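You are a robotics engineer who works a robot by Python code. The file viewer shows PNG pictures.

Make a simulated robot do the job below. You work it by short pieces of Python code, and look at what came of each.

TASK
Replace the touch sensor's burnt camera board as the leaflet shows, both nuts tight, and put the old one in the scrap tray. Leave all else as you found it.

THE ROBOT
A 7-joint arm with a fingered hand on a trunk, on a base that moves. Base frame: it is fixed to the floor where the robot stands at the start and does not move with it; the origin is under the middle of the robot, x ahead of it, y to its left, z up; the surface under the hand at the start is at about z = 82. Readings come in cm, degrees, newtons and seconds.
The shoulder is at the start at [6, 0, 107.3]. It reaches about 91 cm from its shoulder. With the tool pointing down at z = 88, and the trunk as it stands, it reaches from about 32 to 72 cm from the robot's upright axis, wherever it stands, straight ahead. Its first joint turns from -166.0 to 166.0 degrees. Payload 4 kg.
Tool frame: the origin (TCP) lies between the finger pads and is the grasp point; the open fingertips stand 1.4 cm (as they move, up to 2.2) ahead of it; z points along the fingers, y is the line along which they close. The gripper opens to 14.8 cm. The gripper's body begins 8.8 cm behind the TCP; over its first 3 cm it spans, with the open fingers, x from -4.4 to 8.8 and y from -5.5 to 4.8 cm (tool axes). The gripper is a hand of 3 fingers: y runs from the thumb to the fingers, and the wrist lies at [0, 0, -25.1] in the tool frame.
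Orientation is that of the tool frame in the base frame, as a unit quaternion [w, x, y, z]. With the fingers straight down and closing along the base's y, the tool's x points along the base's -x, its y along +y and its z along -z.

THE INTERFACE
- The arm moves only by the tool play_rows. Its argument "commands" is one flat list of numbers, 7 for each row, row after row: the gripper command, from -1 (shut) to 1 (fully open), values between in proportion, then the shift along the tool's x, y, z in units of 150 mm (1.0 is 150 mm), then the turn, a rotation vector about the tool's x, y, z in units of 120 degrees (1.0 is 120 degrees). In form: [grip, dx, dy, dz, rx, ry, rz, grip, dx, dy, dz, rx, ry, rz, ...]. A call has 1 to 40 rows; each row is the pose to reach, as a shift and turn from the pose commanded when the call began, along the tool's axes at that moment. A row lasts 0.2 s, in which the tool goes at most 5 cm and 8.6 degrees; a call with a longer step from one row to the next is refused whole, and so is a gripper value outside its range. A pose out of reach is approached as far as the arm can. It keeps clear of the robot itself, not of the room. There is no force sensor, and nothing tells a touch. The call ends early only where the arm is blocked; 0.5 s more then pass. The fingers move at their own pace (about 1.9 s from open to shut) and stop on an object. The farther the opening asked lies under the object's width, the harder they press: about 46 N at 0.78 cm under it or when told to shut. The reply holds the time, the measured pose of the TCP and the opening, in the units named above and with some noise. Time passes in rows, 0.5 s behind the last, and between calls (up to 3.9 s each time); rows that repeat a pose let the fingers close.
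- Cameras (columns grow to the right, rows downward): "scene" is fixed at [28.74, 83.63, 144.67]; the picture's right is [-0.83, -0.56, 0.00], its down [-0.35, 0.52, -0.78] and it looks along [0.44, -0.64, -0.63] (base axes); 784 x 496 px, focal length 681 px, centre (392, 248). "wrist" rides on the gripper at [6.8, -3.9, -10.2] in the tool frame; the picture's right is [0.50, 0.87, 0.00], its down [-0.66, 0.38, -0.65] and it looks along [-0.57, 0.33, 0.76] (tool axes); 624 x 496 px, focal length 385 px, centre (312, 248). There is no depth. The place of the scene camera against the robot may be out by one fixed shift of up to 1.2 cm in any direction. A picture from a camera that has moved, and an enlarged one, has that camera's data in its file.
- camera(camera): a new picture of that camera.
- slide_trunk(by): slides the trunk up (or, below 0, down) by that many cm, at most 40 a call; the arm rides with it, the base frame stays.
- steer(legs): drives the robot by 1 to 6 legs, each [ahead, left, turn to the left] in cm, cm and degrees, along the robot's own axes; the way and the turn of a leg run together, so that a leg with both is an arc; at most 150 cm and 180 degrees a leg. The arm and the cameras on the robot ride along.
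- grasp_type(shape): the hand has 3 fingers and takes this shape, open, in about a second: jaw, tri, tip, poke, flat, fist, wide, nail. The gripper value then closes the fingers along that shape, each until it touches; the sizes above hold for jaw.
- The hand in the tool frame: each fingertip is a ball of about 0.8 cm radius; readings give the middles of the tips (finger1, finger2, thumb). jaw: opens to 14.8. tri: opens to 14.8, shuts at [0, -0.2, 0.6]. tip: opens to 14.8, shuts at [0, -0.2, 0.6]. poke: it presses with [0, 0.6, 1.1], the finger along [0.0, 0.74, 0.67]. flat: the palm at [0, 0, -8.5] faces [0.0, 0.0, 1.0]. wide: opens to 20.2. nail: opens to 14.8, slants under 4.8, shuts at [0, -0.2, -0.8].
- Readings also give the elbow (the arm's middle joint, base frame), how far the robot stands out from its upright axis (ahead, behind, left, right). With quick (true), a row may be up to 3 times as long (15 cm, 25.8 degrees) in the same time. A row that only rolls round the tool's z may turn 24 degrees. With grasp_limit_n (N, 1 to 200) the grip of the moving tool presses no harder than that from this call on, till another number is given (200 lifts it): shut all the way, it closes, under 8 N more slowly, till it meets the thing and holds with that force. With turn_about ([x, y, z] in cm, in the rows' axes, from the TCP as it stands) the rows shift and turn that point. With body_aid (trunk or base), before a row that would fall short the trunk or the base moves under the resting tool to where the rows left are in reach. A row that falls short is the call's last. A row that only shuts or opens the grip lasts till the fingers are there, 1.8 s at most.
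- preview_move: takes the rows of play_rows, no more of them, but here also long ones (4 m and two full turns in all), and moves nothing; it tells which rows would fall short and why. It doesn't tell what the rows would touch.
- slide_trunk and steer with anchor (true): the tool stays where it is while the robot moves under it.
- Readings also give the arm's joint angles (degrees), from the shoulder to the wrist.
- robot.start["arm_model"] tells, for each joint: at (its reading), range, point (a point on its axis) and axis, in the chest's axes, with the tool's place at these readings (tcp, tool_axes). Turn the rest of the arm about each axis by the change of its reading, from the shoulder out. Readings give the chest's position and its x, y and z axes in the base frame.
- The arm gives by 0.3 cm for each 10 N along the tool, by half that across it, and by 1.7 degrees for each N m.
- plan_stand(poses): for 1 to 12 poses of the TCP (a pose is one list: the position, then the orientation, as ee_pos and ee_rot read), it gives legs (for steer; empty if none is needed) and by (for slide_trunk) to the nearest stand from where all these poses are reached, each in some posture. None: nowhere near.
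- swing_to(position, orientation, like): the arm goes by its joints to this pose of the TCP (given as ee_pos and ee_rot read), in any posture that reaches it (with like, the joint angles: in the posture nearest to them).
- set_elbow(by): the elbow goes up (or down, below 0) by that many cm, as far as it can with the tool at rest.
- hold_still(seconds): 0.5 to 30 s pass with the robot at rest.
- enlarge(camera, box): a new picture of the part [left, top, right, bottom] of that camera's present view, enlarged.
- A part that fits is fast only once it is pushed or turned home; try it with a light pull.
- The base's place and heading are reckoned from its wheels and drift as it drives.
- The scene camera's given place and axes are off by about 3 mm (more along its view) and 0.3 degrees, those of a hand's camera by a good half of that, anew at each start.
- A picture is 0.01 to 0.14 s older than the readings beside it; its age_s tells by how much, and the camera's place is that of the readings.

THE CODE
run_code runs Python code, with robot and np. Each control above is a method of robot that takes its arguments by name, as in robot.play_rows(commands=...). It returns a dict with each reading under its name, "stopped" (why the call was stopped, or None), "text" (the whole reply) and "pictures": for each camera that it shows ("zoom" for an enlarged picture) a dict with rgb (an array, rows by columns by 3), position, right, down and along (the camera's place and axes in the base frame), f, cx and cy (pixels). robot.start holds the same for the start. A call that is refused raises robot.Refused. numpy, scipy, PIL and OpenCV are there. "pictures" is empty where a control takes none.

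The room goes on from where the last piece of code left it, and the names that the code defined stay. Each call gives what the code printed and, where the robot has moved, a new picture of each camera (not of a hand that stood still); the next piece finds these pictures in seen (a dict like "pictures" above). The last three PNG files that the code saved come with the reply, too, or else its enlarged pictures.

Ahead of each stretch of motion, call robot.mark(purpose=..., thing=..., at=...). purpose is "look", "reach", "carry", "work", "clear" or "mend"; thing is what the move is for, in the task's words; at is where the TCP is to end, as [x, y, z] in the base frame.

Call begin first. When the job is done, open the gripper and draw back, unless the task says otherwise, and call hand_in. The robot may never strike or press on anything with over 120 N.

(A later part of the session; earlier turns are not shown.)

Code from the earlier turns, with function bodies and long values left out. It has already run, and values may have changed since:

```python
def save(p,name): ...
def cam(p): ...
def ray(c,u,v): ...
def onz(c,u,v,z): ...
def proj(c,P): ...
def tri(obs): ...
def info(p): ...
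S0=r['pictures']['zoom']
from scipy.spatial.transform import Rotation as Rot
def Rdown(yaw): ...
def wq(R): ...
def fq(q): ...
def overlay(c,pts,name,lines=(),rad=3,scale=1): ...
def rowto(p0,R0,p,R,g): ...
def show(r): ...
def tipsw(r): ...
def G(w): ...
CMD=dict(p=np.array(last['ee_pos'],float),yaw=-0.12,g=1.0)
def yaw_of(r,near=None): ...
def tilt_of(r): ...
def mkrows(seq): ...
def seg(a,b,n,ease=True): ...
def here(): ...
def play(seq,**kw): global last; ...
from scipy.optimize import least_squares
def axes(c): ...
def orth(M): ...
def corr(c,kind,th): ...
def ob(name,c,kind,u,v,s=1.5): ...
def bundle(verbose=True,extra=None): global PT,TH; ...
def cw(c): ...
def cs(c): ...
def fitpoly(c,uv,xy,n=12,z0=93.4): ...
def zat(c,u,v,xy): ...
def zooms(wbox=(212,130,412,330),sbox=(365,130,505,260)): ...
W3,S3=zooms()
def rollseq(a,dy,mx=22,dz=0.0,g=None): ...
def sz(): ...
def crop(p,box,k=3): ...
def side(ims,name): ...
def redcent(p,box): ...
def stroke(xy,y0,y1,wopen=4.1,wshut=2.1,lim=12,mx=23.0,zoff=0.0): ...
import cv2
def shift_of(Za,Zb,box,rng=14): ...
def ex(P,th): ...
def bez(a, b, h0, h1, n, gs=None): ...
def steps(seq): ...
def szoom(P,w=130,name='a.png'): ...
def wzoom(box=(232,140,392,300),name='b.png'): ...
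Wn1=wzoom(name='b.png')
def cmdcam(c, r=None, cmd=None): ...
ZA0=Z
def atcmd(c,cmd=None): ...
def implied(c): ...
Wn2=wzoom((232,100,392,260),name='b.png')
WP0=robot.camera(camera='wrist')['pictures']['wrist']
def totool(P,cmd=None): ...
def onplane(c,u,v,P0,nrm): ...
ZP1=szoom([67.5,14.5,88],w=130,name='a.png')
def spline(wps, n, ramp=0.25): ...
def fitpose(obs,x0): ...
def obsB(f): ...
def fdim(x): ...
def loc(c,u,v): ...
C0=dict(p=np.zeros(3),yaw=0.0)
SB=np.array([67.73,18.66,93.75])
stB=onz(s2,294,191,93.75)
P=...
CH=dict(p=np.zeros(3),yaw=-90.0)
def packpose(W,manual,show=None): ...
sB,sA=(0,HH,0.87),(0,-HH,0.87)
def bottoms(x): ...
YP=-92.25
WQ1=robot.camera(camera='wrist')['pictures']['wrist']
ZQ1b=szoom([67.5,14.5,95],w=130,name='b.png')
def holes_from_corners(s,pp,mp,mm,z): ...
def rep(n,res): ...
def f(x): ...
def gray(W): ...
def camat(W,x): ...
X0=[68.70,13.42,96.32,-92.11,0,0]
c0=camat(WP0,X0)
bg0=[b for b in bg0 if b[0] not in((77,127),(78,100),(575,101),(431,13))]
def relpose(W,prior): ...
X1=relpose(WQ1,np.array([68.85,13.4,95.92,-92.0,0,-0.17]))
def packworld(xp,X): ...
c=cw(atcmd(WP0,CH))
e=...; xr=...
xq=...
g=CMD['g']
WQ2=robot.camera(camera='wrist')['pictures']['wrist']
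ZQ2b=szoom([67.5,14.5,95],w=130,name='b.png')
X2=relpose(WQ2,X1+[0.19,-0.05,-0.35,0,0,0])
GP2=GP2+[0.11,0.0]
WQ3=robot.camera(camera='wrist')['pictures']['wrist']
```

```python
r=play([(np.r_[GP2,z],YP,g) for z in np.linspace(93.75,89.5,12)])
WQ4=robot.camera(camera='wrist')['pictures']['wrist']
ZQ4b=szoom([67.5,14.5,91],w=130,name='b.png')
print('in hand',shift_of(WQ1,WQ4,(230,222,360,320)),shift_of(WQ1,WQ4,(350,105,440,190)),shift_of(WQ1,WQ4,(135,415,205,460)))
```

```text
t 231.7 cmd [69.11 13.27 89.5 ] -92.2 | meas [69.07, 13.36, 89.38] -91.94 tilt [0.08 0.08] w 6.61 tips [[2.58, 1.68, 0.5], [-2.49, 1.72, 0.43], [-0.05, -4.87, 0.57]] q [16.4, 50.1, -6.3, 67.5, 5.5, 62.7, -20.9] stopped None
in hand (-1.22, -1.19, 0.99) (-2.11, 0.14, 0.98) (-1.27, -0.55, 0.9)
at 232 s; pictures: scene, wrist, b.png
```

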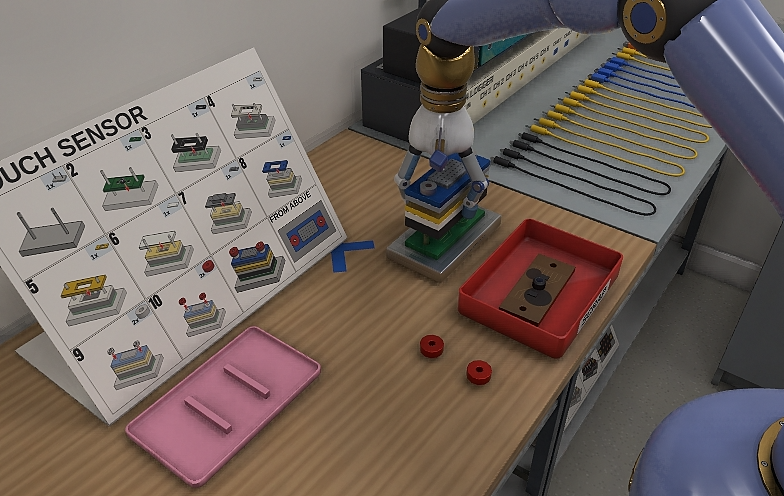

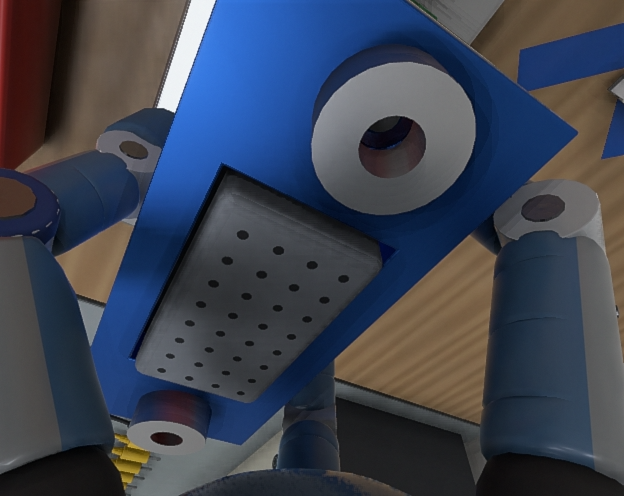

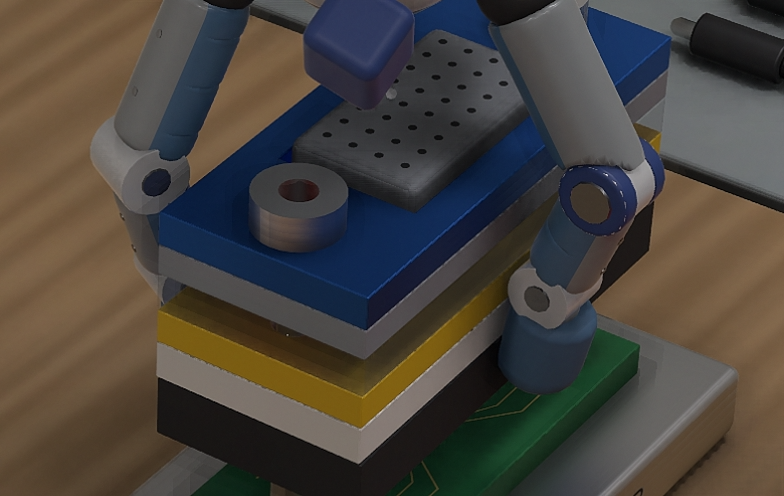

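```python
r=play([(np.r_[GP2,z],YP,g) for z in (89.25,89.0,88.7,88.3,87.8,87.3,86.95,86.7,86.55)])
WQ5=robot.camera(camera='wrist')['pictures']['wrist']
ZQ5=szoom([67.5,14.5,88],w=130,name='b.png')
for n,b in dict(blue=(335,280,400,318),yellow=(335,395,400,440),black=(335,445,400,480),base=(690,250,750,320),spacer=(255,190,345,250),stud=(283,118,322,150)).items(): print(n,shift_of(ZP1,ZQ5,b,rng=12))
```

```text
t 233.7 cmd [69.11 13.27 86.55] -92.2 | meas [69.08, 13.31, 86.79] -91.94 tilt [0.   0.16] w 6.61 tips [[2.58, 1.68, 0.5], [-2.49, 1.72, 0.43], [-0.05, -4.87, 0.57]] q [16.6, 52.3, -6.1, 68.4, 5.6, 59.6, -21.1] stopped None
blue (2.0, -1.03, 0.99)
yellow (1.77, -1.26, 0.99)
black (1.91, -1.33, 0.98)
base (0.01, 0.03, 1.0)
spacer (0.04, -0.11, 0.95)
stud (0.02, 0.01, 1.0)
at 234 s; pictures: scene, wrist, b.png
```

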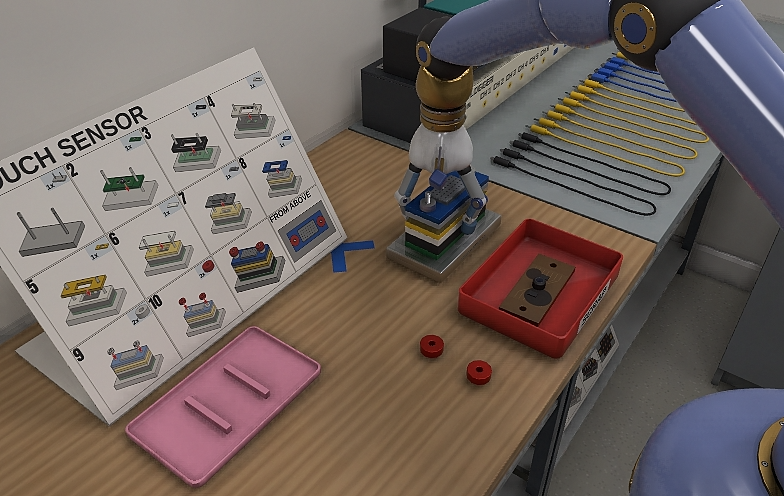

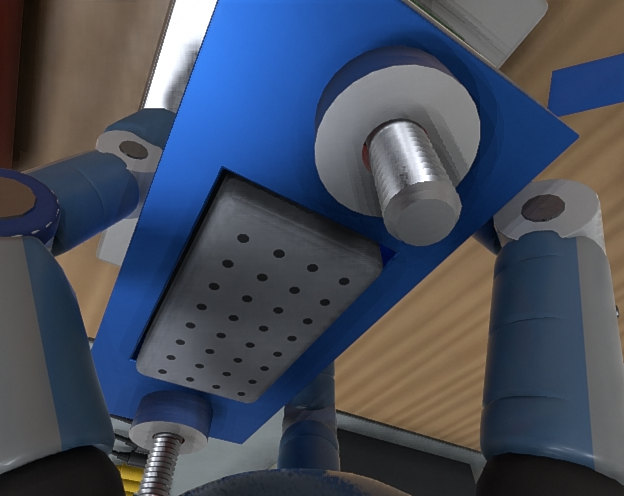

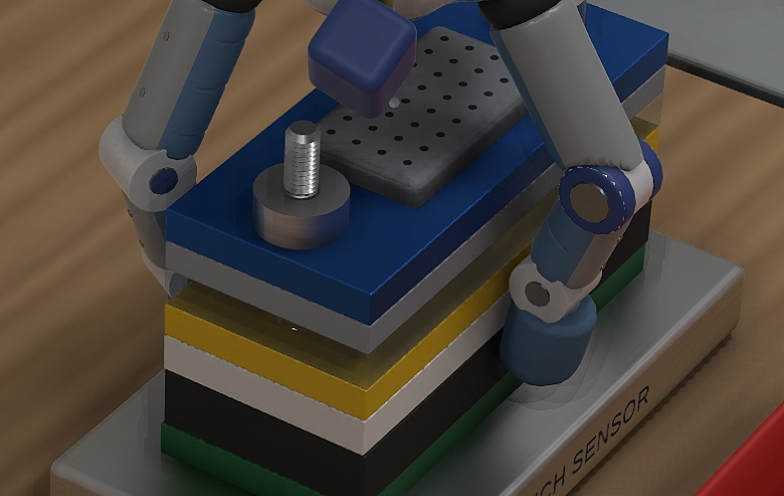

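```python
def poly(c,uv,z):
    P=np.array([onz(c,u,v,z) for u,v in uv])[:,:2];m=P.mean(0);a=np.arctan2(*(P-m).T[::-1])
    return m,round(float(np.degrees(np.angle(np.exp(12j*a).mean()))/12),1),np.linalg.norm(P-m,axis=1).mean().round(3)
pB=poly(cw(Wn1),[(281,37),(343,45),(393,79),(417,137),(406,192),(364,233),(305,250),(245,243),(196,212),(171,161),(177,102),(215,58)],83.08)
pA=poly(cw(Wn2),[(276,162),(343,166),(395,200),(420,257),(411,312),(372,353),(314,371),(254,366),(203,338),(177,290),(180,233),(214,185)],83.08)
print(pB,pA)
def flatyaw(ph,near): y=ph+15; return y+30*np.round((near-y)/30)
robot.mark(purpose='clear',thing='layers above the camera board',at=[68.8,13.3,96])
h=here();p=h[0]+[-0.2,0,0.1];g=G(10.5)
r=play([(p,YP,G(8.3)),(p+[-0.1,0,0.1],YP,g),(p+[-0.1,0,0.2],YP,g)])
NB=np.array([58.05,33.42]);Y1=flatyaw(pB[1],-15);print(Y1)
robot.mark(purpose='reach',thing='nut',at=[NB[0],NB[1],83.45])
h=here()
seq=spline([h,(h[0]+[0,0,6],YP,g),((68.6,13.8,97.5),YP,g),((66,21,98),-75,G(7)),((59.5,31.5,95),Y1-12,G(4.6)),((NB[0],NB[1],90),Y1,G(4.6)),((NB[0],NB[1],85.6),Y1,G(4.6))],20,0.3)
steps(seq);print([(p.round(1).tolist(),round(y),round((g_+1)*7.4,1)) for p,y,g_ in seq])
r=play(seq+[seq[-1]])
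Wn3=wzoom((232,100,392,260),name='b.png');ZF1=sz();save(ZF1,'a.png');print('stack',shift_of(ZA0,ZF1,(330,405,400,470)),shift_of(ZA0,ZF1,(240,245,340,380)),shift_of(ZA0,ZF1,(680,370,740,440)))
```

```text
(array([58.011, 33.479]), -3.8, np.float64(1.519)) (array([51.082, 33.832]), -6.1, np.float64(1.535))
t 234.9 cmd [68.81 13.27 86.85] -92.2 | meas [68.74, 13.31, 86.86] -91.94 tilt [0. 0.] w 10.51 tips [[5.62, 3.14, 0.53], [-5.61, 3.07, 0.53], [0.07, -6.65, 0.56]] q [16.5, 51.6, -6.1, 69.7, 5.5, 59.1, -21.1] stopped None
-18.8
rows 20 max step 2.16 max turn 7.4
[([68.8, 13.3, 87.5], -92, np.float64(10.5)), ([68.8, 13.3, 88.8], -92, np.float64(10.5)), ([68.8, 13.3, 90.7], -92, np.float64(10.5)), ([68.7, 13.5, 92.9], -92, np.float64(10.4)), ([68.6, 14.0, 95.0], -91, np.float64(10.3)), ([68.1, 15.2, 96.7], -89, np.float64(9.8)), ([67.4, 17.1, 97.5], -84, np.float64(8.9)), ([66.6, 19.0, 97.6], -79, np.float64(8.1)), ([65.6, 21.0, 97.5], -72, np.float64(7.4)), ([64.6, 22.9, 97.2], -66, np.float64(6.8)), ([63.6, 24.7, 96.8], -59, np.float64(6.2)), ([62.5, 26.5, 96.2], -51, np.float64(5.8)), ([61.5, 28.3, 95.5], -44, np.float64(5.4)), ([60.4, 29.9, 94.5], -37, np.float64(5.1)), ([59.5, 31.3, 93.2], -30, np.float64(4.8)), ([58.8, 32.4, 91.5], -24, np.float64(4.7)), ([58.3, 33.1, 89.5], -21, np.float64(4.6)), ([58.1, 33.3, 87.5], -19, np.float64(4.6)), ([58.1, 33.4, 86.2], -19, np.float64(4.6)), ([58.0, 33.4, 85.6], -19, np.float64(4.6))]
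t 239.6 cmd [58.05 33.42 85.6 ] -18.8 | meas [57.9, 33.5, 85.64] -18.42 tilt [-0.13 -0.09] w 4.65 tips [[2.72, 1.46, 0.62], [-2.73, 1.59, 0.57], [0.03, -3.12, 0.66]] q [7.8, 32.7, 10.2, 109.4, -9.1, 38.7, -63.6] stopped None
stack (14.0, -14.0, -0.18) (-10.05, -14.0, 0.01) (-0.01, -0.05, 0.99)
at 240 s; pictures: scene, wrist, b.png, a.png
```

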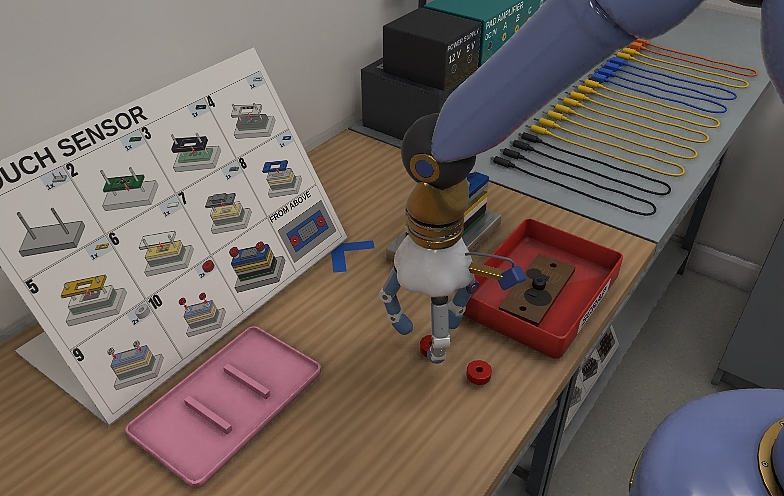

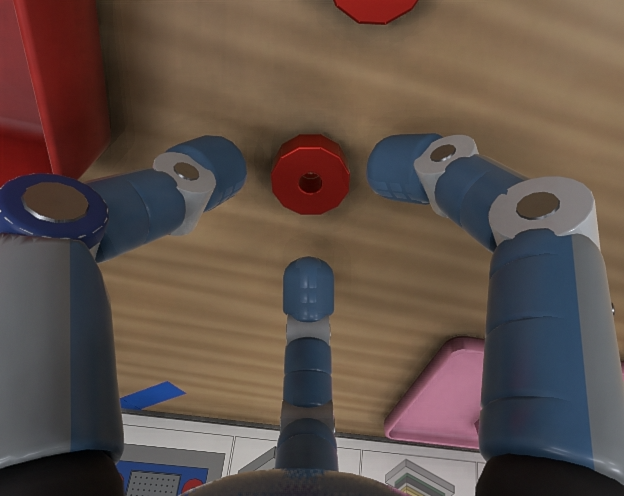

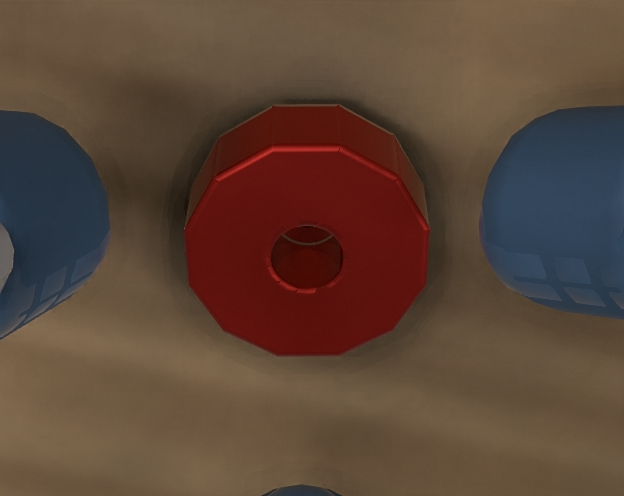

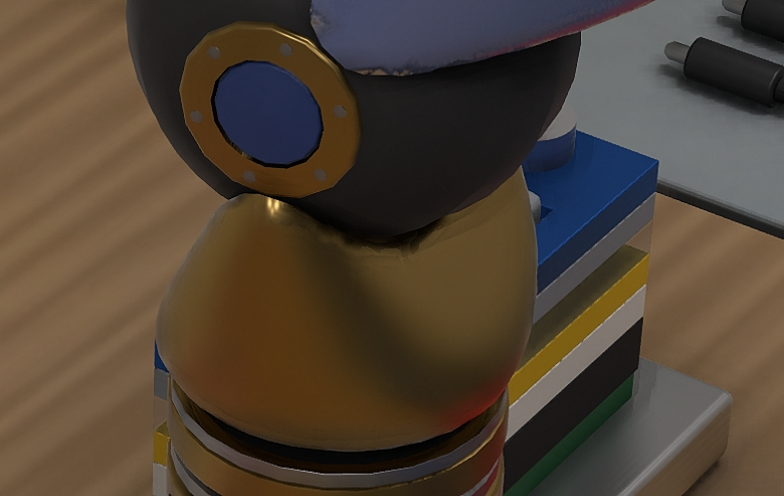

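```python
uv=[(274,147),(341,147),(397,178),(428,232),(425,288),(392,333),(337,354),(278,354),(224,331),(191,285),(186,229),(218,176)]
def nutfit(c,uv,R=1.466,z0=83.3):
    from scipy.optimize import brentq
    z=brentq(lambda z:np.linalg.norm((P:=np.array([onz(c,u,v,z) for u,v in uv])[:,:2])-P.mean(0),axis=1).mean()-R,z0-2,z0+2)
    return z,poly(c,uv,z)
print(nutfit(cw(Wn3),uv),nutfit(cw(atcmd(Wn3)),uv))
uvW3=[(277,146),(332,146),(382,173),(409,219),(409,267),(381,303),(332,319),(277,319),(228,302),(197,260),(196,217),(226,172)]
print('on stud at start',nutfit(cw(W3),uvW3,z0=93.5),implied(W3))
Zc=szoom([51,33.8,83],w=130,name=None);side([crop(Zc,(290,150,490,350),4)],'a.png')
```

```text
(83.44117505269325, (array([57.69 , 33.551]), -3.9, np.float64(1.466))) (83.4805866709801, (array([57.809, 33.461]), -4.3, np.float64(1.466)))
on stud at start (93.61039717551225, (array([67.878, 18.594]), -2.8, np.float64(1.466))) (array([67.908, 18.609, 93.406]), 103.0, array([-0.02 , -0.056]))
at 240 s; pictures: a.png
```

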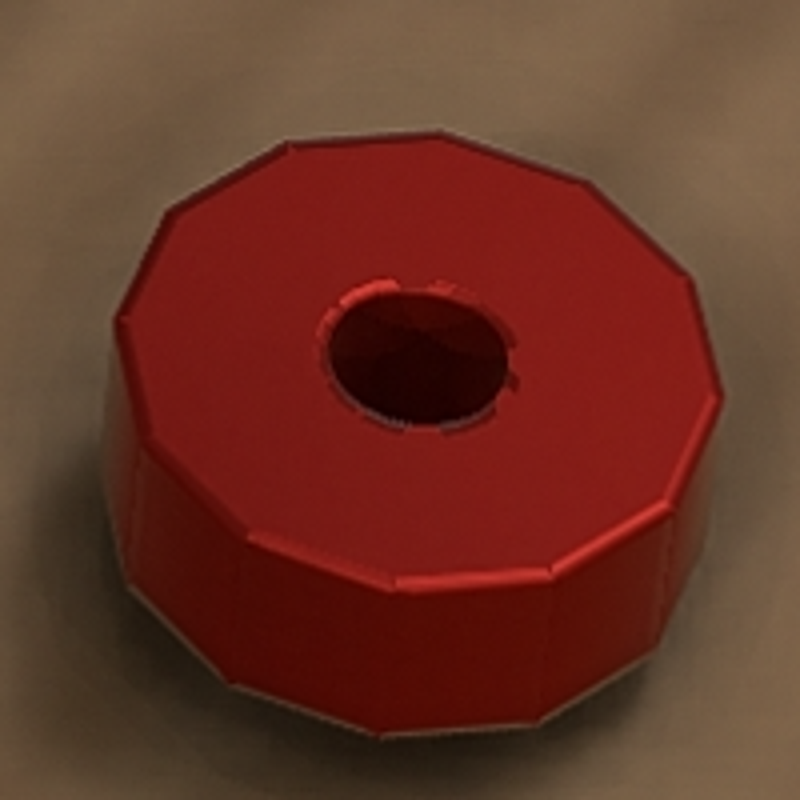

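```python
NB=np.array([57.83,33.46]);h=here();b=(np.r_[NB,83.58],Y1,h[2])
r=play(seg(h,b,4)+[b,(b[0],Y1,G(2.0)),(b[0],Y1,G(2.0))],grasp_limit_n=12)
robot.mark(purpose='carry',thing='nut',at=[SB[0],SB[1],94.1])
h=here();r=play([(h[0]+[0,0,z],Y1,h[2]) for z in (0.3,0.9,1.7)])
Wn4=wzoom(name='b.png')
```

```text
t 241.8 cmd [57.83 33.46 83.58] -18.8 | meas [57.56, 33.5, 83.62] -18.42 tilt [-0.13 -0.09] w 2.65 tips [[1.67, 1.03, 0.48], [-1.64, 1.05, 0.48], [-0.01, -1.96, 0.56]] q [7.4, 34.9, 9.6, 110.4, -9.7, 35.7, -63.0] stopped None
t 242.9 cmd [57.83 33.46 85.28] -18.8 | meas [57.63, 33.56, 85.26] -18.42 tilt [-0.02 -0.11] w 2.62 tips [[1.67, 1.03, 0.48], [-1.64, 1.05, 0.48], [-0.01, -1.96, 0.56]] q [7.8, 32.8, 10.2, 110.2, -9.3, 37.9, -63.4] stopped None
at 243 s; pictures: scene, wrist, b.png
```

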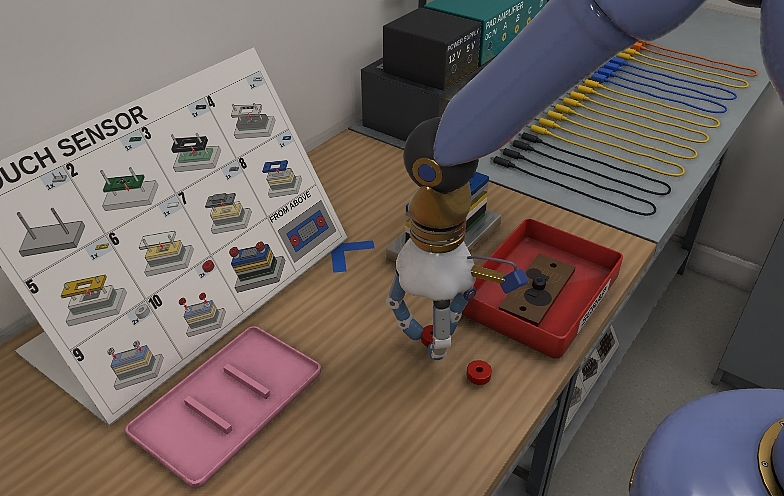

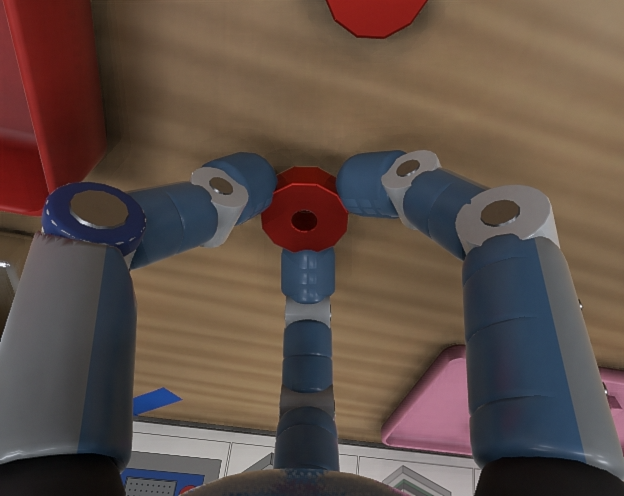

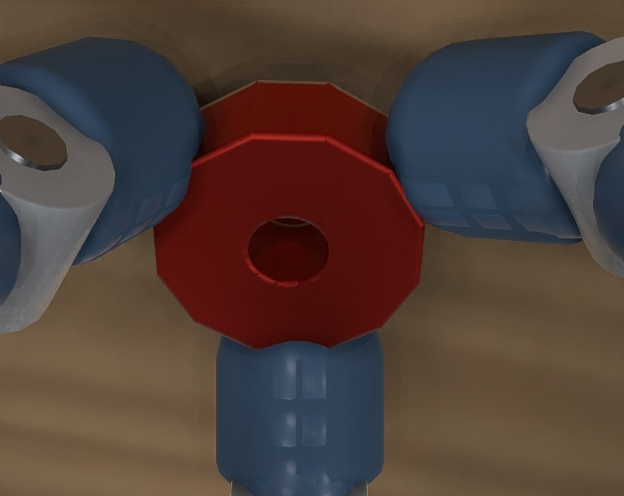

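```python
def nutpose(W,top,bot,az0,hole=None,cmd=C0):
    # top: list of (k,u,v) vertices; vertex k lies at azimuth az0-30k... in the hand frame at yaw 0
    c=cw(atcmd(W,cmd));obs=[]
    for L,z in((top,0),(bot,-1.08)):
        for k,u,v in L:
            a=np.radians(az0-30*k);obs.append((c,(1.466*np.cos(a),1.466*np.sin(a),z),u,v,1))
    if hole: obs.append((c,(0,0,0),*hole,1))
    x,e=fitpose(obs,[*cmd['p'],0,0,0]);R=Rot.from_rotvec(x[3:],degrees=True)
    return x,e,x[:3]+R.apply([0,0,-1.46])
def az(W,u,v,cmd=C0):
    P=onz(cw(atcmd(W,cmd)),u,v,cmd['p'][2])-cmd['p'];return np.degrees(np.arctan2(P[1],P[0]))
top=[(255,136),(325,138),(388,173),(424,224),(420,282),(385,327),(326,348),(256,347),(197,323),(159,273),(155,214),(194,163)]
print(az(Wn4,*top[0]),az(Wn4,*top[1]))
NP=nutpose(Wn4,[(k,*top[k]) for k in (0,1,2,3,4,5,6,7,8,9,11)],[(0,257,80),(1,328,82),(2,385,113),(11,202,106)],az(Wn4,*top[0]),hole=(288,251));print(NP)
print('level on table',nutpose(Wn3,[(k,*uv[k]) for k in range(12)],[(0,274,105),(1,339,105),(2,395,134),(11,219,134)],az(Wn4,*top[0]),hole=(307,258)))
```

```text
-134.26794352156904 -160.39868742160786
(array([ 0.05 , -0.087, -0.137,  1.201,  1.315, -1.467]), np.float64(6.1), array([ 0.017, -0.056, -1.596]))
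level on table (array([-0.26 , -0.056, -2.084,  0.072,  0.169, -0.965]), np.float64(2.74), array([-0.265, -0.054, -3.544]))
at 243 s; pictures: none, as the robot has not moved
```

```python
h=here();g=h[2];YT=56.0
off=Rot.from_euler('z',YT,degrees=True).apply(NP[2])[:2];TB=np.array([67.72,18.69])-off;print(TB)
seq=spline([h,(h[0]+[0,0,6],Y1+8,g),((60,30,97),10,g),((66.5,20.5,98.3),48,g),((TB[0],TB[1],97.8),YT,g),((TB[0],TB[1],96.3),YT,g)],16,0.28)
seq+=[(np.r_[TB,95.9],YT,g)]*2
steps(seq);print([p.round(1).tolist() for p,_,_ in seq])
r=play(seq)
Wn5=wzoom((232,100,392,270),name='b.png');Zn5=sz();save(Zn5,'a.png');print(implied(Wn5))
```

```text
[67.664 18.708]
rows 18 max step 1.97 max turn 6.8
[[57.8, 33.5, 85.8], [57.9, 33.4, 86.9], [58.0, 33.3, 88.6], [58.2, 32.9, 90.5], [58.6, 32.2, 92.3], [59.2, 31.3, 93.9], [60.0, 30.0, 95.2], [61.0, 28.6, 96.2], [62.0, 27.1, 96.9], [63.1, 25.5, 97.4], [64.2, 23.9, 97.7], [65.3, 22.3, 97.9], [66.4, 20.7, 98.0], [67.3, 19.3, 97.7], [67.6, 18.8, 96.8], [67.7, 18.7, 96.3], [67.7, 18.7, 95.9], [67.7, 18.7, 95.9]]
t 246.5 cmd [67.664 18.708 95.9  ] 56.0 | meas [67.56, 18.74, 95.96] 56.1 tilt [-0.31  0.09] w 2.69 tips [[1.67, 1.03, 0.48], [-1.64, 0.85, 0.47], [-0.1, -2.0, 0.5]] q [30.2, 42.6, 25.5, 73.3, -18.2, 68.4, -149.9] stopped None
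(array([67.706, 18.673, 95.848]), 56.05, array([-0.352,  0.153]))
at 247 s; pictures: scene, wrist, b.png, a.png
```

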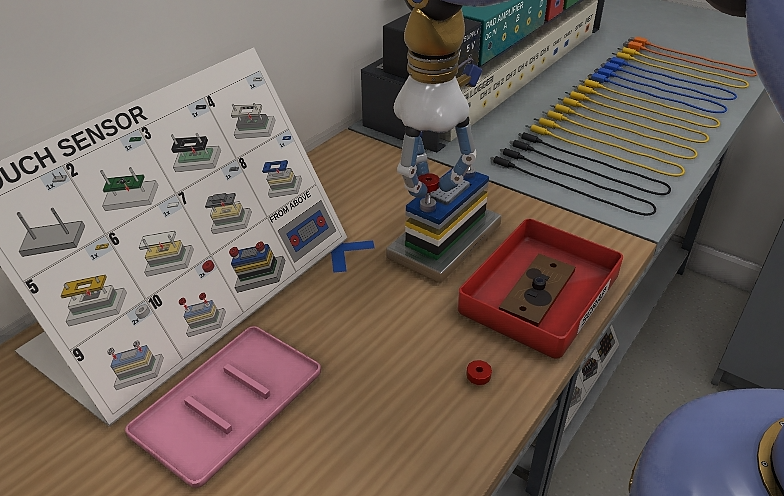

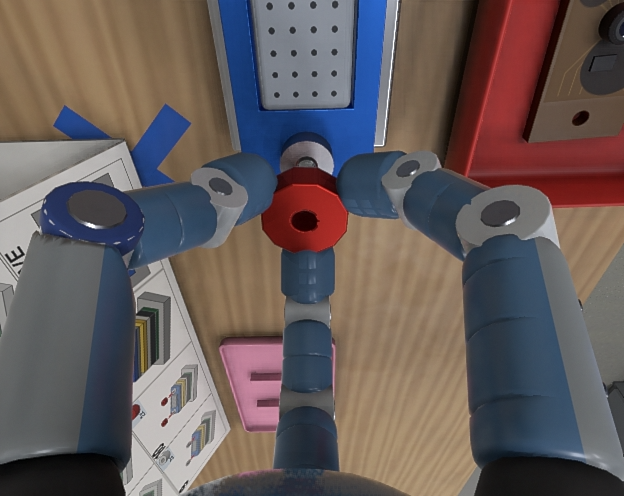

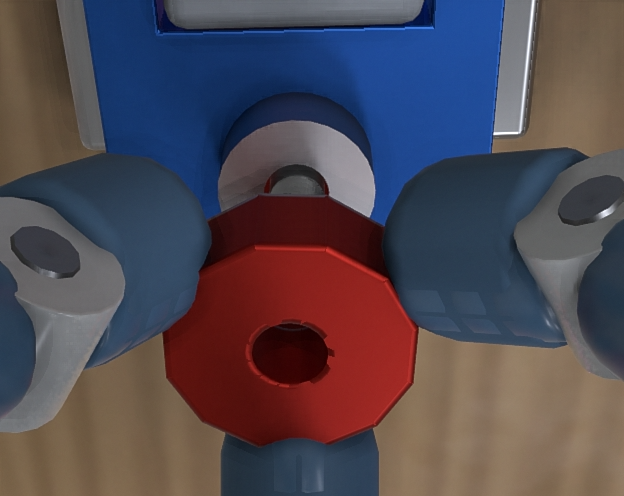

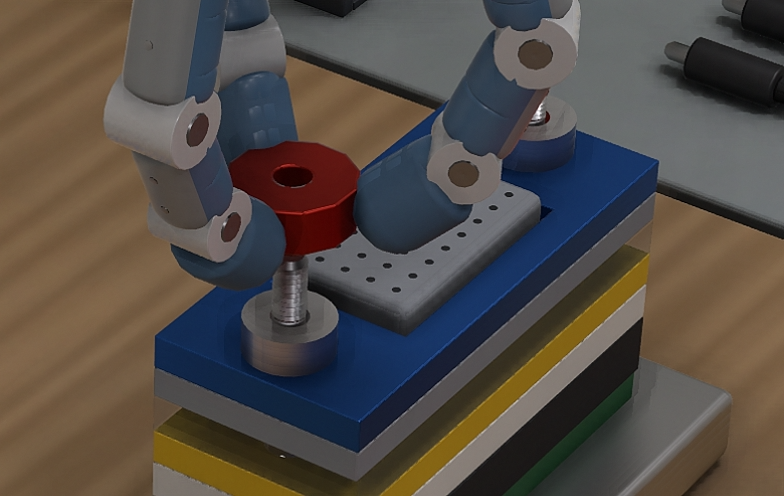

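```python
c=cw(atcmd(Wn5));s=cs(Zn5)
sp=onz(c,297,191,92.06);nt=onz(c,290,353,95.9-0.137);print('spacer',sp,'nut top',nt,'hub',nt+Rot.from_euler('z',YT,degrees=True).apply(NP[2]-NP[0][:3]))
P=onz(s,293,176,95.76);print('scene nut top - stud',(P-stB)[:2],'across',(P-stB)[:2]@np.array([-0.864,-0.504]))
```

```text
spacer [67.733 18.681 92.06 ] nut top [67.778 18.721 95.763] hub [67.734 18.711 94.304]
scene nut top - stud [ 0.06  -0.062] across -0.020858500753416477
at 247 s; pictures: none, as the robot has not moved
```

```python
r=play([(np.r_[TB,z],YT,g) for z in (95.6,95.35,95.1,94.8,94.5,94.25,94.1)])
Wn6=wzoom(name='b.png');Zn6=sz()
def nutside(Zs,box=(205,165,375,395),k=2,name='a.png'): side([crop(z,box,k) for z in Zs],name)
nutside([S0,Zn6],k=3)
print('in hand',shift_of(Wn4,Wn6,(230,200,350,310),rng=30))
```

```text
t 248.2 cmd [67.664 18.708 94.1  ] 56.0 | meas [67.53, 18.79, 94.14] 56.1 tilt [-0.16  0.05] w 2.72 tips [[1.67, 1.03, 0.48], [-1.64, 0.85, 0.47], [-0.1, -2.0, 0.5]] q [30.2, 43.5, 25.1, 74.9, -18.7, 65.8, -149.4] stopped None
in hand (2.95, 22.87, 0.27)
at 248 s; pictures: scene, wrist, b.png, a.png
```

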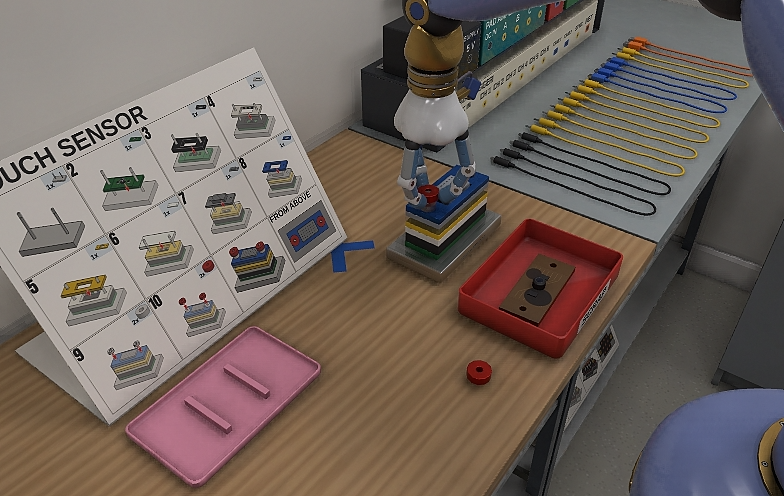

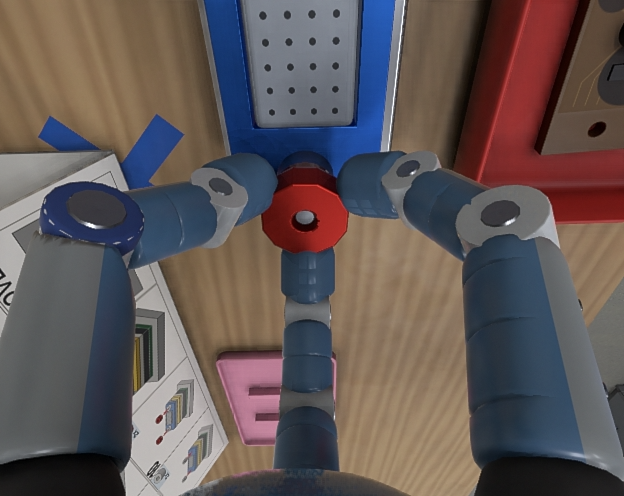

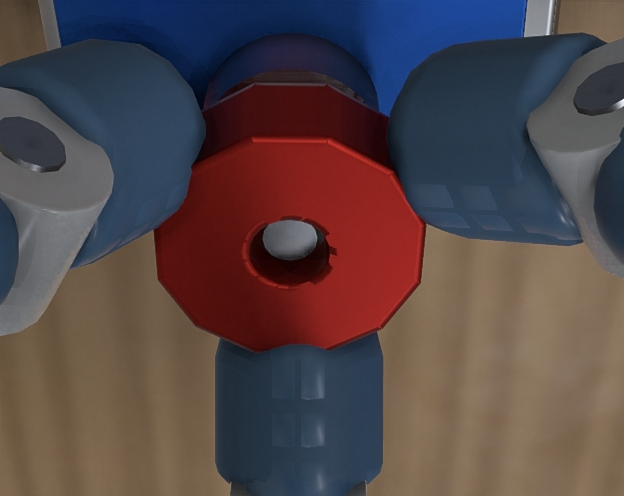

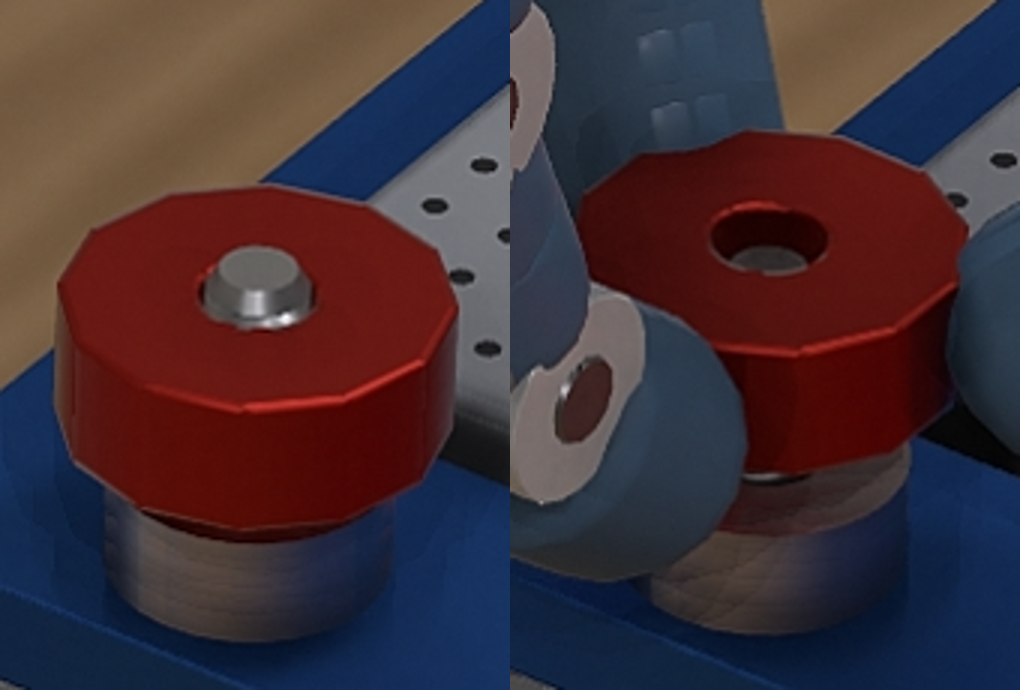

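```python
robot.mark(purpose='work',thing='nut',at=[TB[0],TB[1],93.6])
SBx=np.array([67.71,18.71]);h=here()
s1_=seg(h,(np.r_[SBx,93.97],YT-24,g),3,False)
r=play(s1_+rollseq(s1_[-1],-274-s1_[-1][1],mx=21))
Zn7=sz();nutside([S0,Zn6,Zn7]);Wn7=wzoom(name='b.png')
```

```text
t 252.5 cmd [67.71 18.71 93.97] -274.0 | meas [67.54, 18.84, 94.05] -273.89 tilt [ 0.16 -0.01] w 2.71 tips [[1.67, 1.03, 0.48], [-1.64, 0.85, 0.47], [-0.1, -2.0, 0.5]] q [-10.9, 49.2, -46.0, 75.3, 35.5, 70.0, 147.2] stopped None
at 252 s; pictures: scene, wrist, a.png, b.png
```

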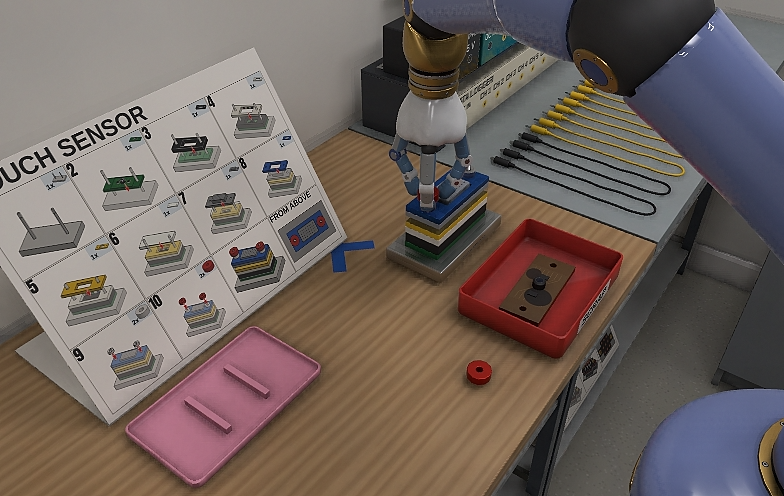

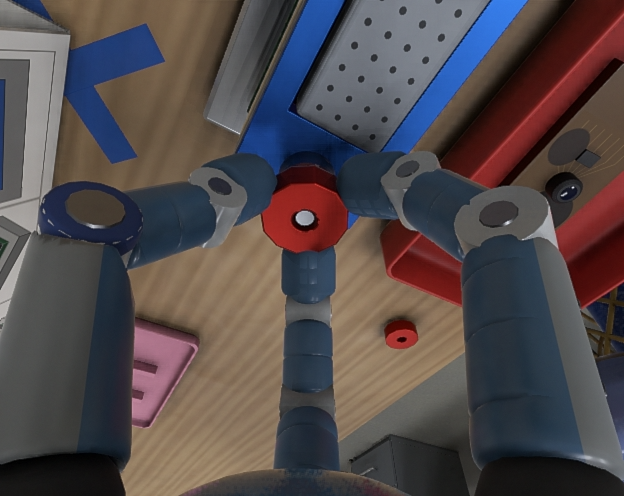

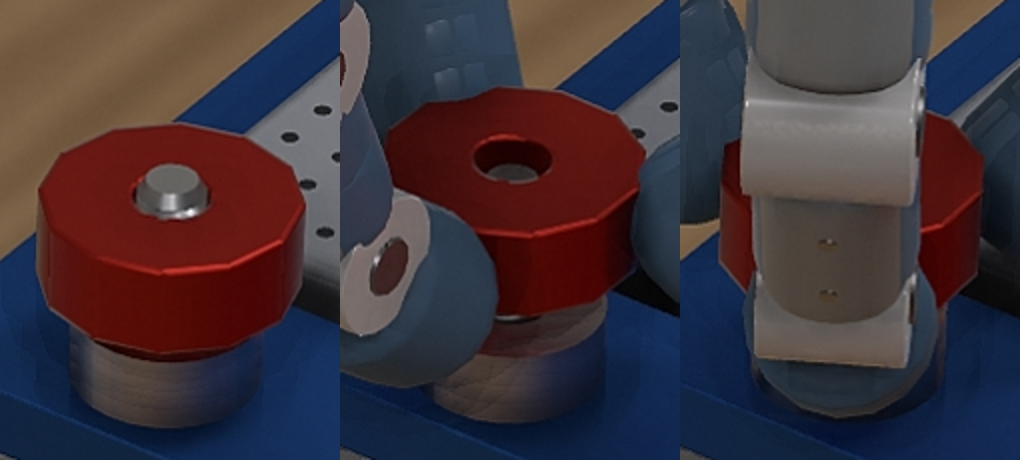

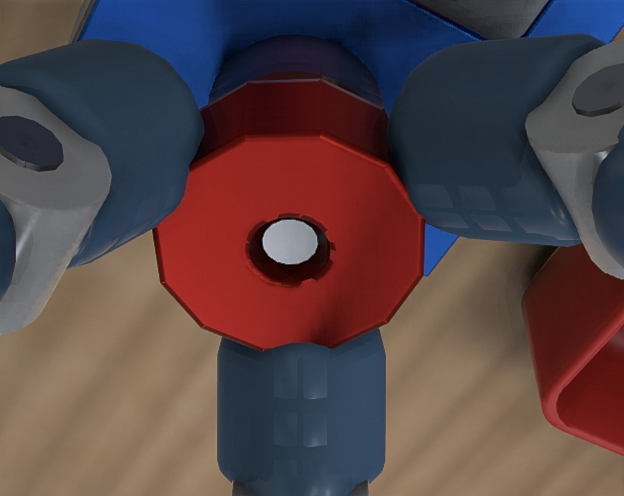

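```python
NUT=dict(turn=-330.0,top=93.92);ims=[]
for i in range(2):
    r=stroke(SBx,56,-274,zoff=0.08)
    W=wzoom(name=None);ims.append(crop(W,(130,60,470,380),2));Z=sz()
    print(NUT,'base',shift_of(ZA0,Z,(680,370,740,440)))
    assert not r['stopped']
side(ims,'a.png');Wn8=W
```

```text
t 262.1 cmd [67.71 18.71 93.95] -274.0 | meas [67.61, 18.71, 93.89] -274.13 tilt [ 0.16 -0.01] w 2.69 tips [[1.61, 1.0, 0.48], [-1.73, 1.05, 0.57], [-0.1, -2.0, 0.5]] q [-11.2, 49.3, -46.2, 75.5, 35.6, 69.6, 147.2] stopped None
{'turn': -660.0, 'top': 93.80541666666667} base (-0.07, -0.04, 1.0)
t 271.5 cmd [67.71  18.71  93.835] -274.0 | meas [67.66, 18.86, 93.73] -273.97 tilt [0.08 0.08] w 2.55 tips [[1.85, 0.99, 0.47], [-1.63, 0.95, 0.52], [-0.01, -2.05, 0.57]] q [-11.1, 49.3, -45.9, 75.6, 35.6, 69.4, 147.2] stopped None
{'turn': -990.0, 'top': 93.69083333333334} base (-0.07, -0.04, 1.0)
at 271 s; pictures: scene, wrist, a.png
```

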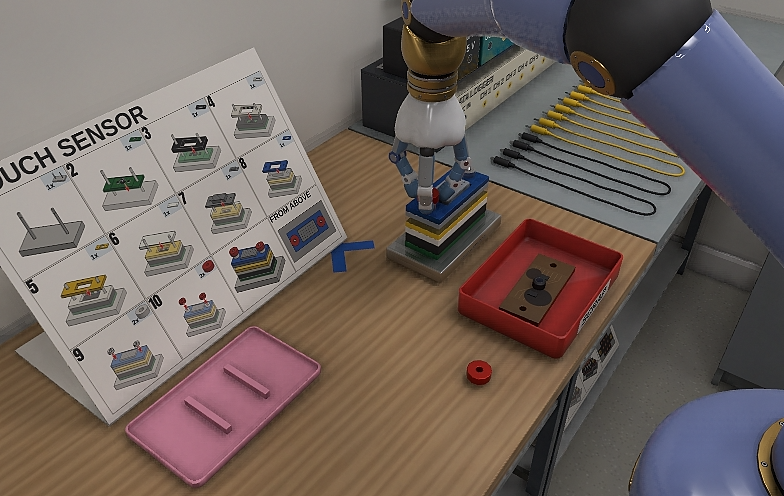

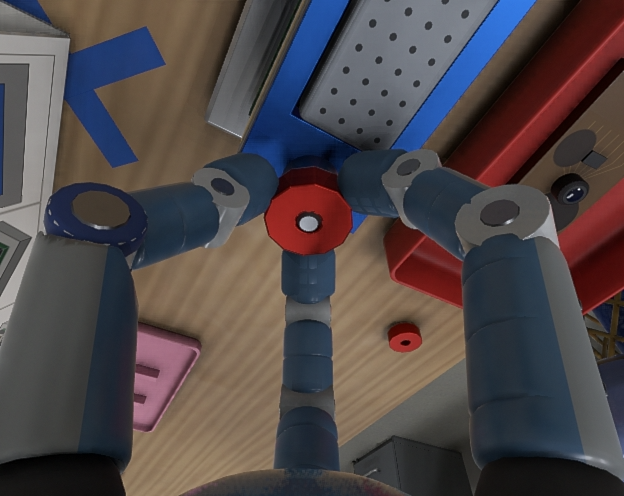

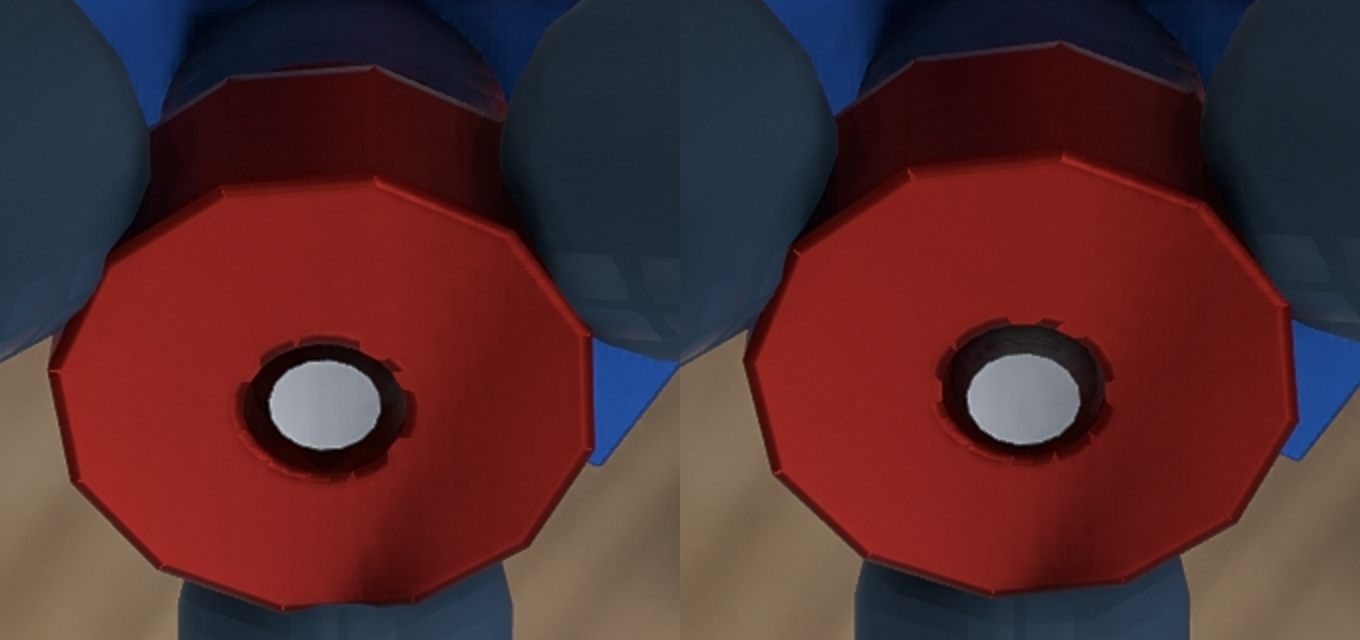

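```python
r=stroke(SBx,56,-184,zoff=0.08)
Wa=wzoom(name=None)
h=here();r=play(seg(h,(h[0]-[0,0,0.05],-274,h[2]),11,False));NUT['turn']-=90;NUT['top']-=0.031
Wb=wzoom(name=None);Z=sz();print('base',shift_of(ZA0,Z,(680,370,740,440)))
side([crop(W,(130,60,470,380),2) for W in (Wa,Wb)],'a.png');nutside([S0,Z],k=3,name='b.png')
```

```text
t 280.3 cmd [67.71  18.71  93.721] -184.0 | meas [67.53, 18.67, 93.59] -184.24 tilt [-0.23  0.01] w 2.62 tips [[1.65, 0.97, 0.45], [-1.63, 0.95, 0.52], [0.05, -2.01, 0.49]] q [-1.6, 44.6, -28.4, 75.1, 21.4, 65.7, 65.8] stopped None
t 283.4 cmd [67.71  18.71  93.671] -274.0 | meas [67.7, 18.78, 93.59] -273.56 tilt [0.01 0.16] w 2.59 tips [[1.65, 0.97, 0.45], [-1.65, 0.89, 0.51], [0.05, -2.01, 0.49]] q [-10.9, 49.6, -45.8, 75.5, 35.8, 69.5, 146.8] stopped None
base (-0.07, -0.04, 1.0)
at 283 s; pictures: scene, wrist, a.png, b.png
```

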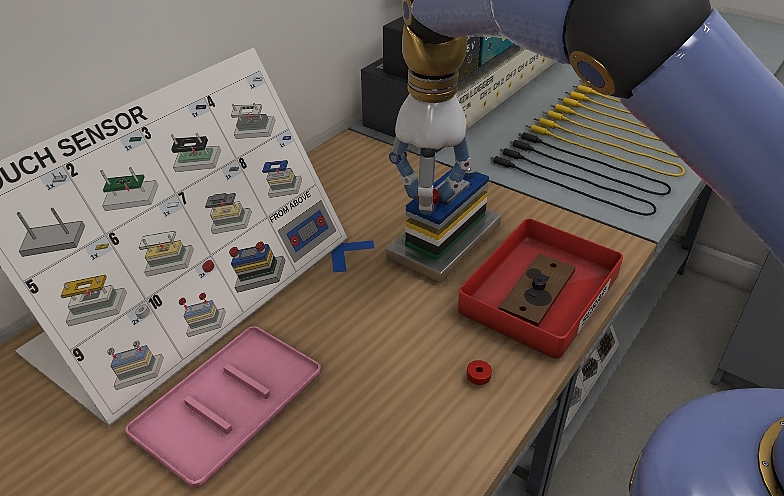

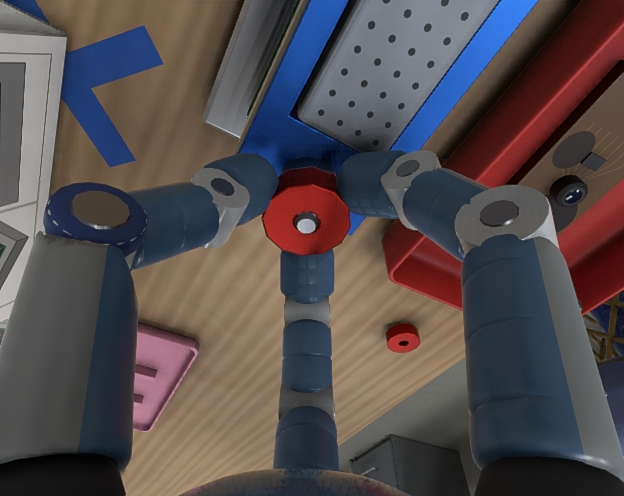

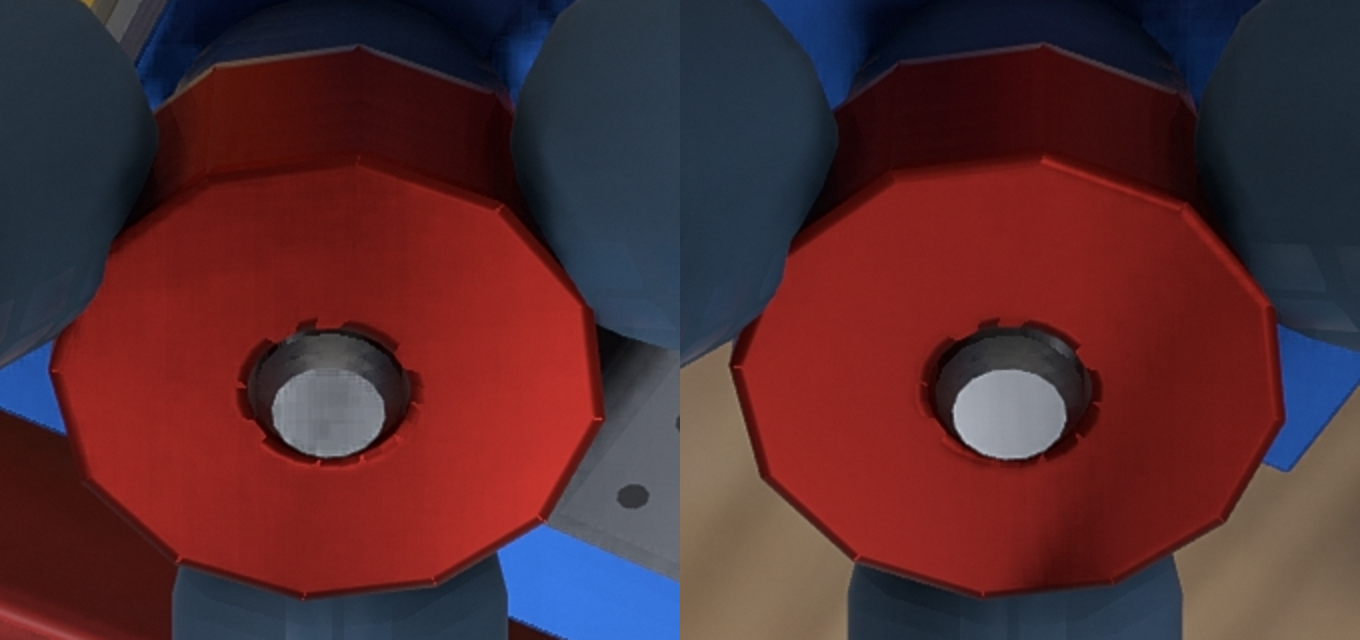

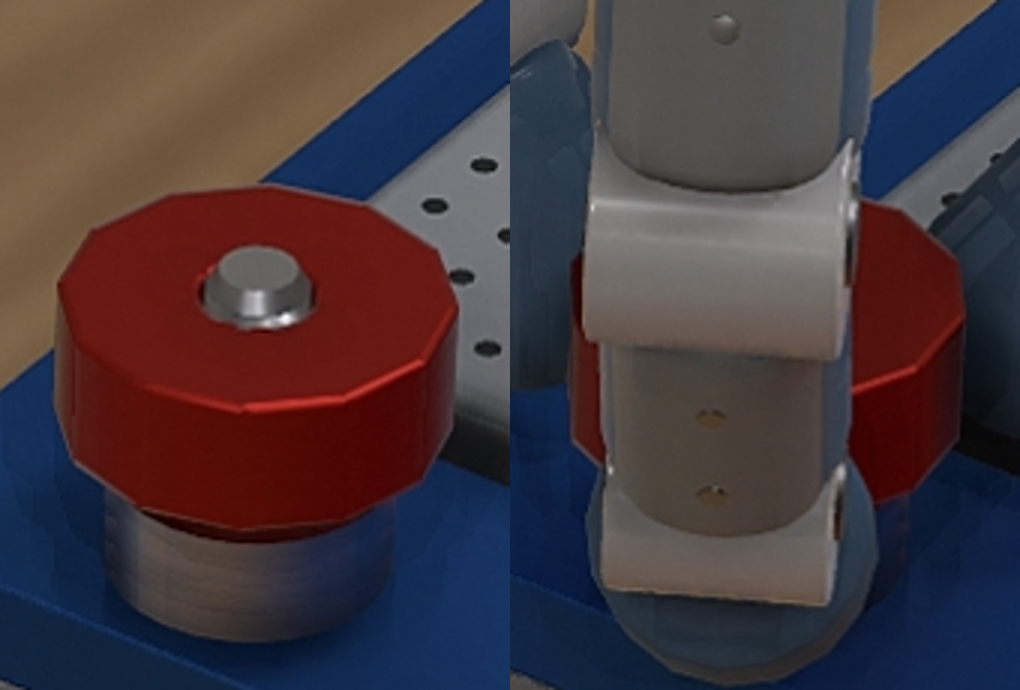

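```python
def regrip(xy,z,y0,lim,wopen=4.1):
    h=here();p=np.r_[xy,z]
    back=rollseq((h[0],h[1],G(wopen)),y0-h[1],mx=23)
    if abs(back[-2][1]-y0)>8.5: back.insert(-1,(h[0],y0+np.sign(h[1]-y0)*4,G(wopen)))
    back[-1]=(p,y0,G(wopen))
    return [(h[0],h[1],G(wopen))]+back+[(p,y0,G(1.9))]*2
def nutimg(W): return crop(W,(130,60,470,380),1)
r=play(regrip(SBx,93.66,-25,22),grasp_limit_n=22)
TI=[wzoom(name=None)]
def creep(dy,n):
    h=here();r=play(seg(h,(h[0],h[1]+dy,h[2]),n,False));TI.append(wzoom(name=None));Z=sz()
    print('lag',round(yaw_of(r)-CMD['yaw'],2),'base',shift_of(ZA0,Z,(680,370,740,440)));return Z
Z=creep(-48,6)
side([crop(W,(130,60,470,380),2) for W in TI],'a.png');nutside([S0,Z],k=3,name='b.png')
```

```text
t 288.8 cmd [67.71 18.71 93.66] -25.0 | meas [67.73, 18.82, 93.67] -24.6 tilt [-0.14 -0.09] w 3.05 tips [[1.59, 0.93, 0.34], [-1.71, 0.93, 0.44], [-0.03, -2.01, 0.36]] q [19.6, 41.7, 7.4, 75.3, -5.6, 63.5, -76.8] stopped None
t 291.0 cmd [67.71 18.71 93.66] -73.0 | meas [67.75, 18.86, 93.67] -72.75 tilt [-0.12  0.23] w 3.03 tips [[1.68, 0.86, 0.45], [-1.68, 0.99, 0.33], [0.06, -1.99, 0.52]] q [13.4, 41.6, -2.9, 75.1, 2.2, 63.5, -33.7] stopped None
lag 0.25 base (-0.03, -0.05, 1.0)
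at 291 s; pictures: scene, wrist, a.png, b.png
```

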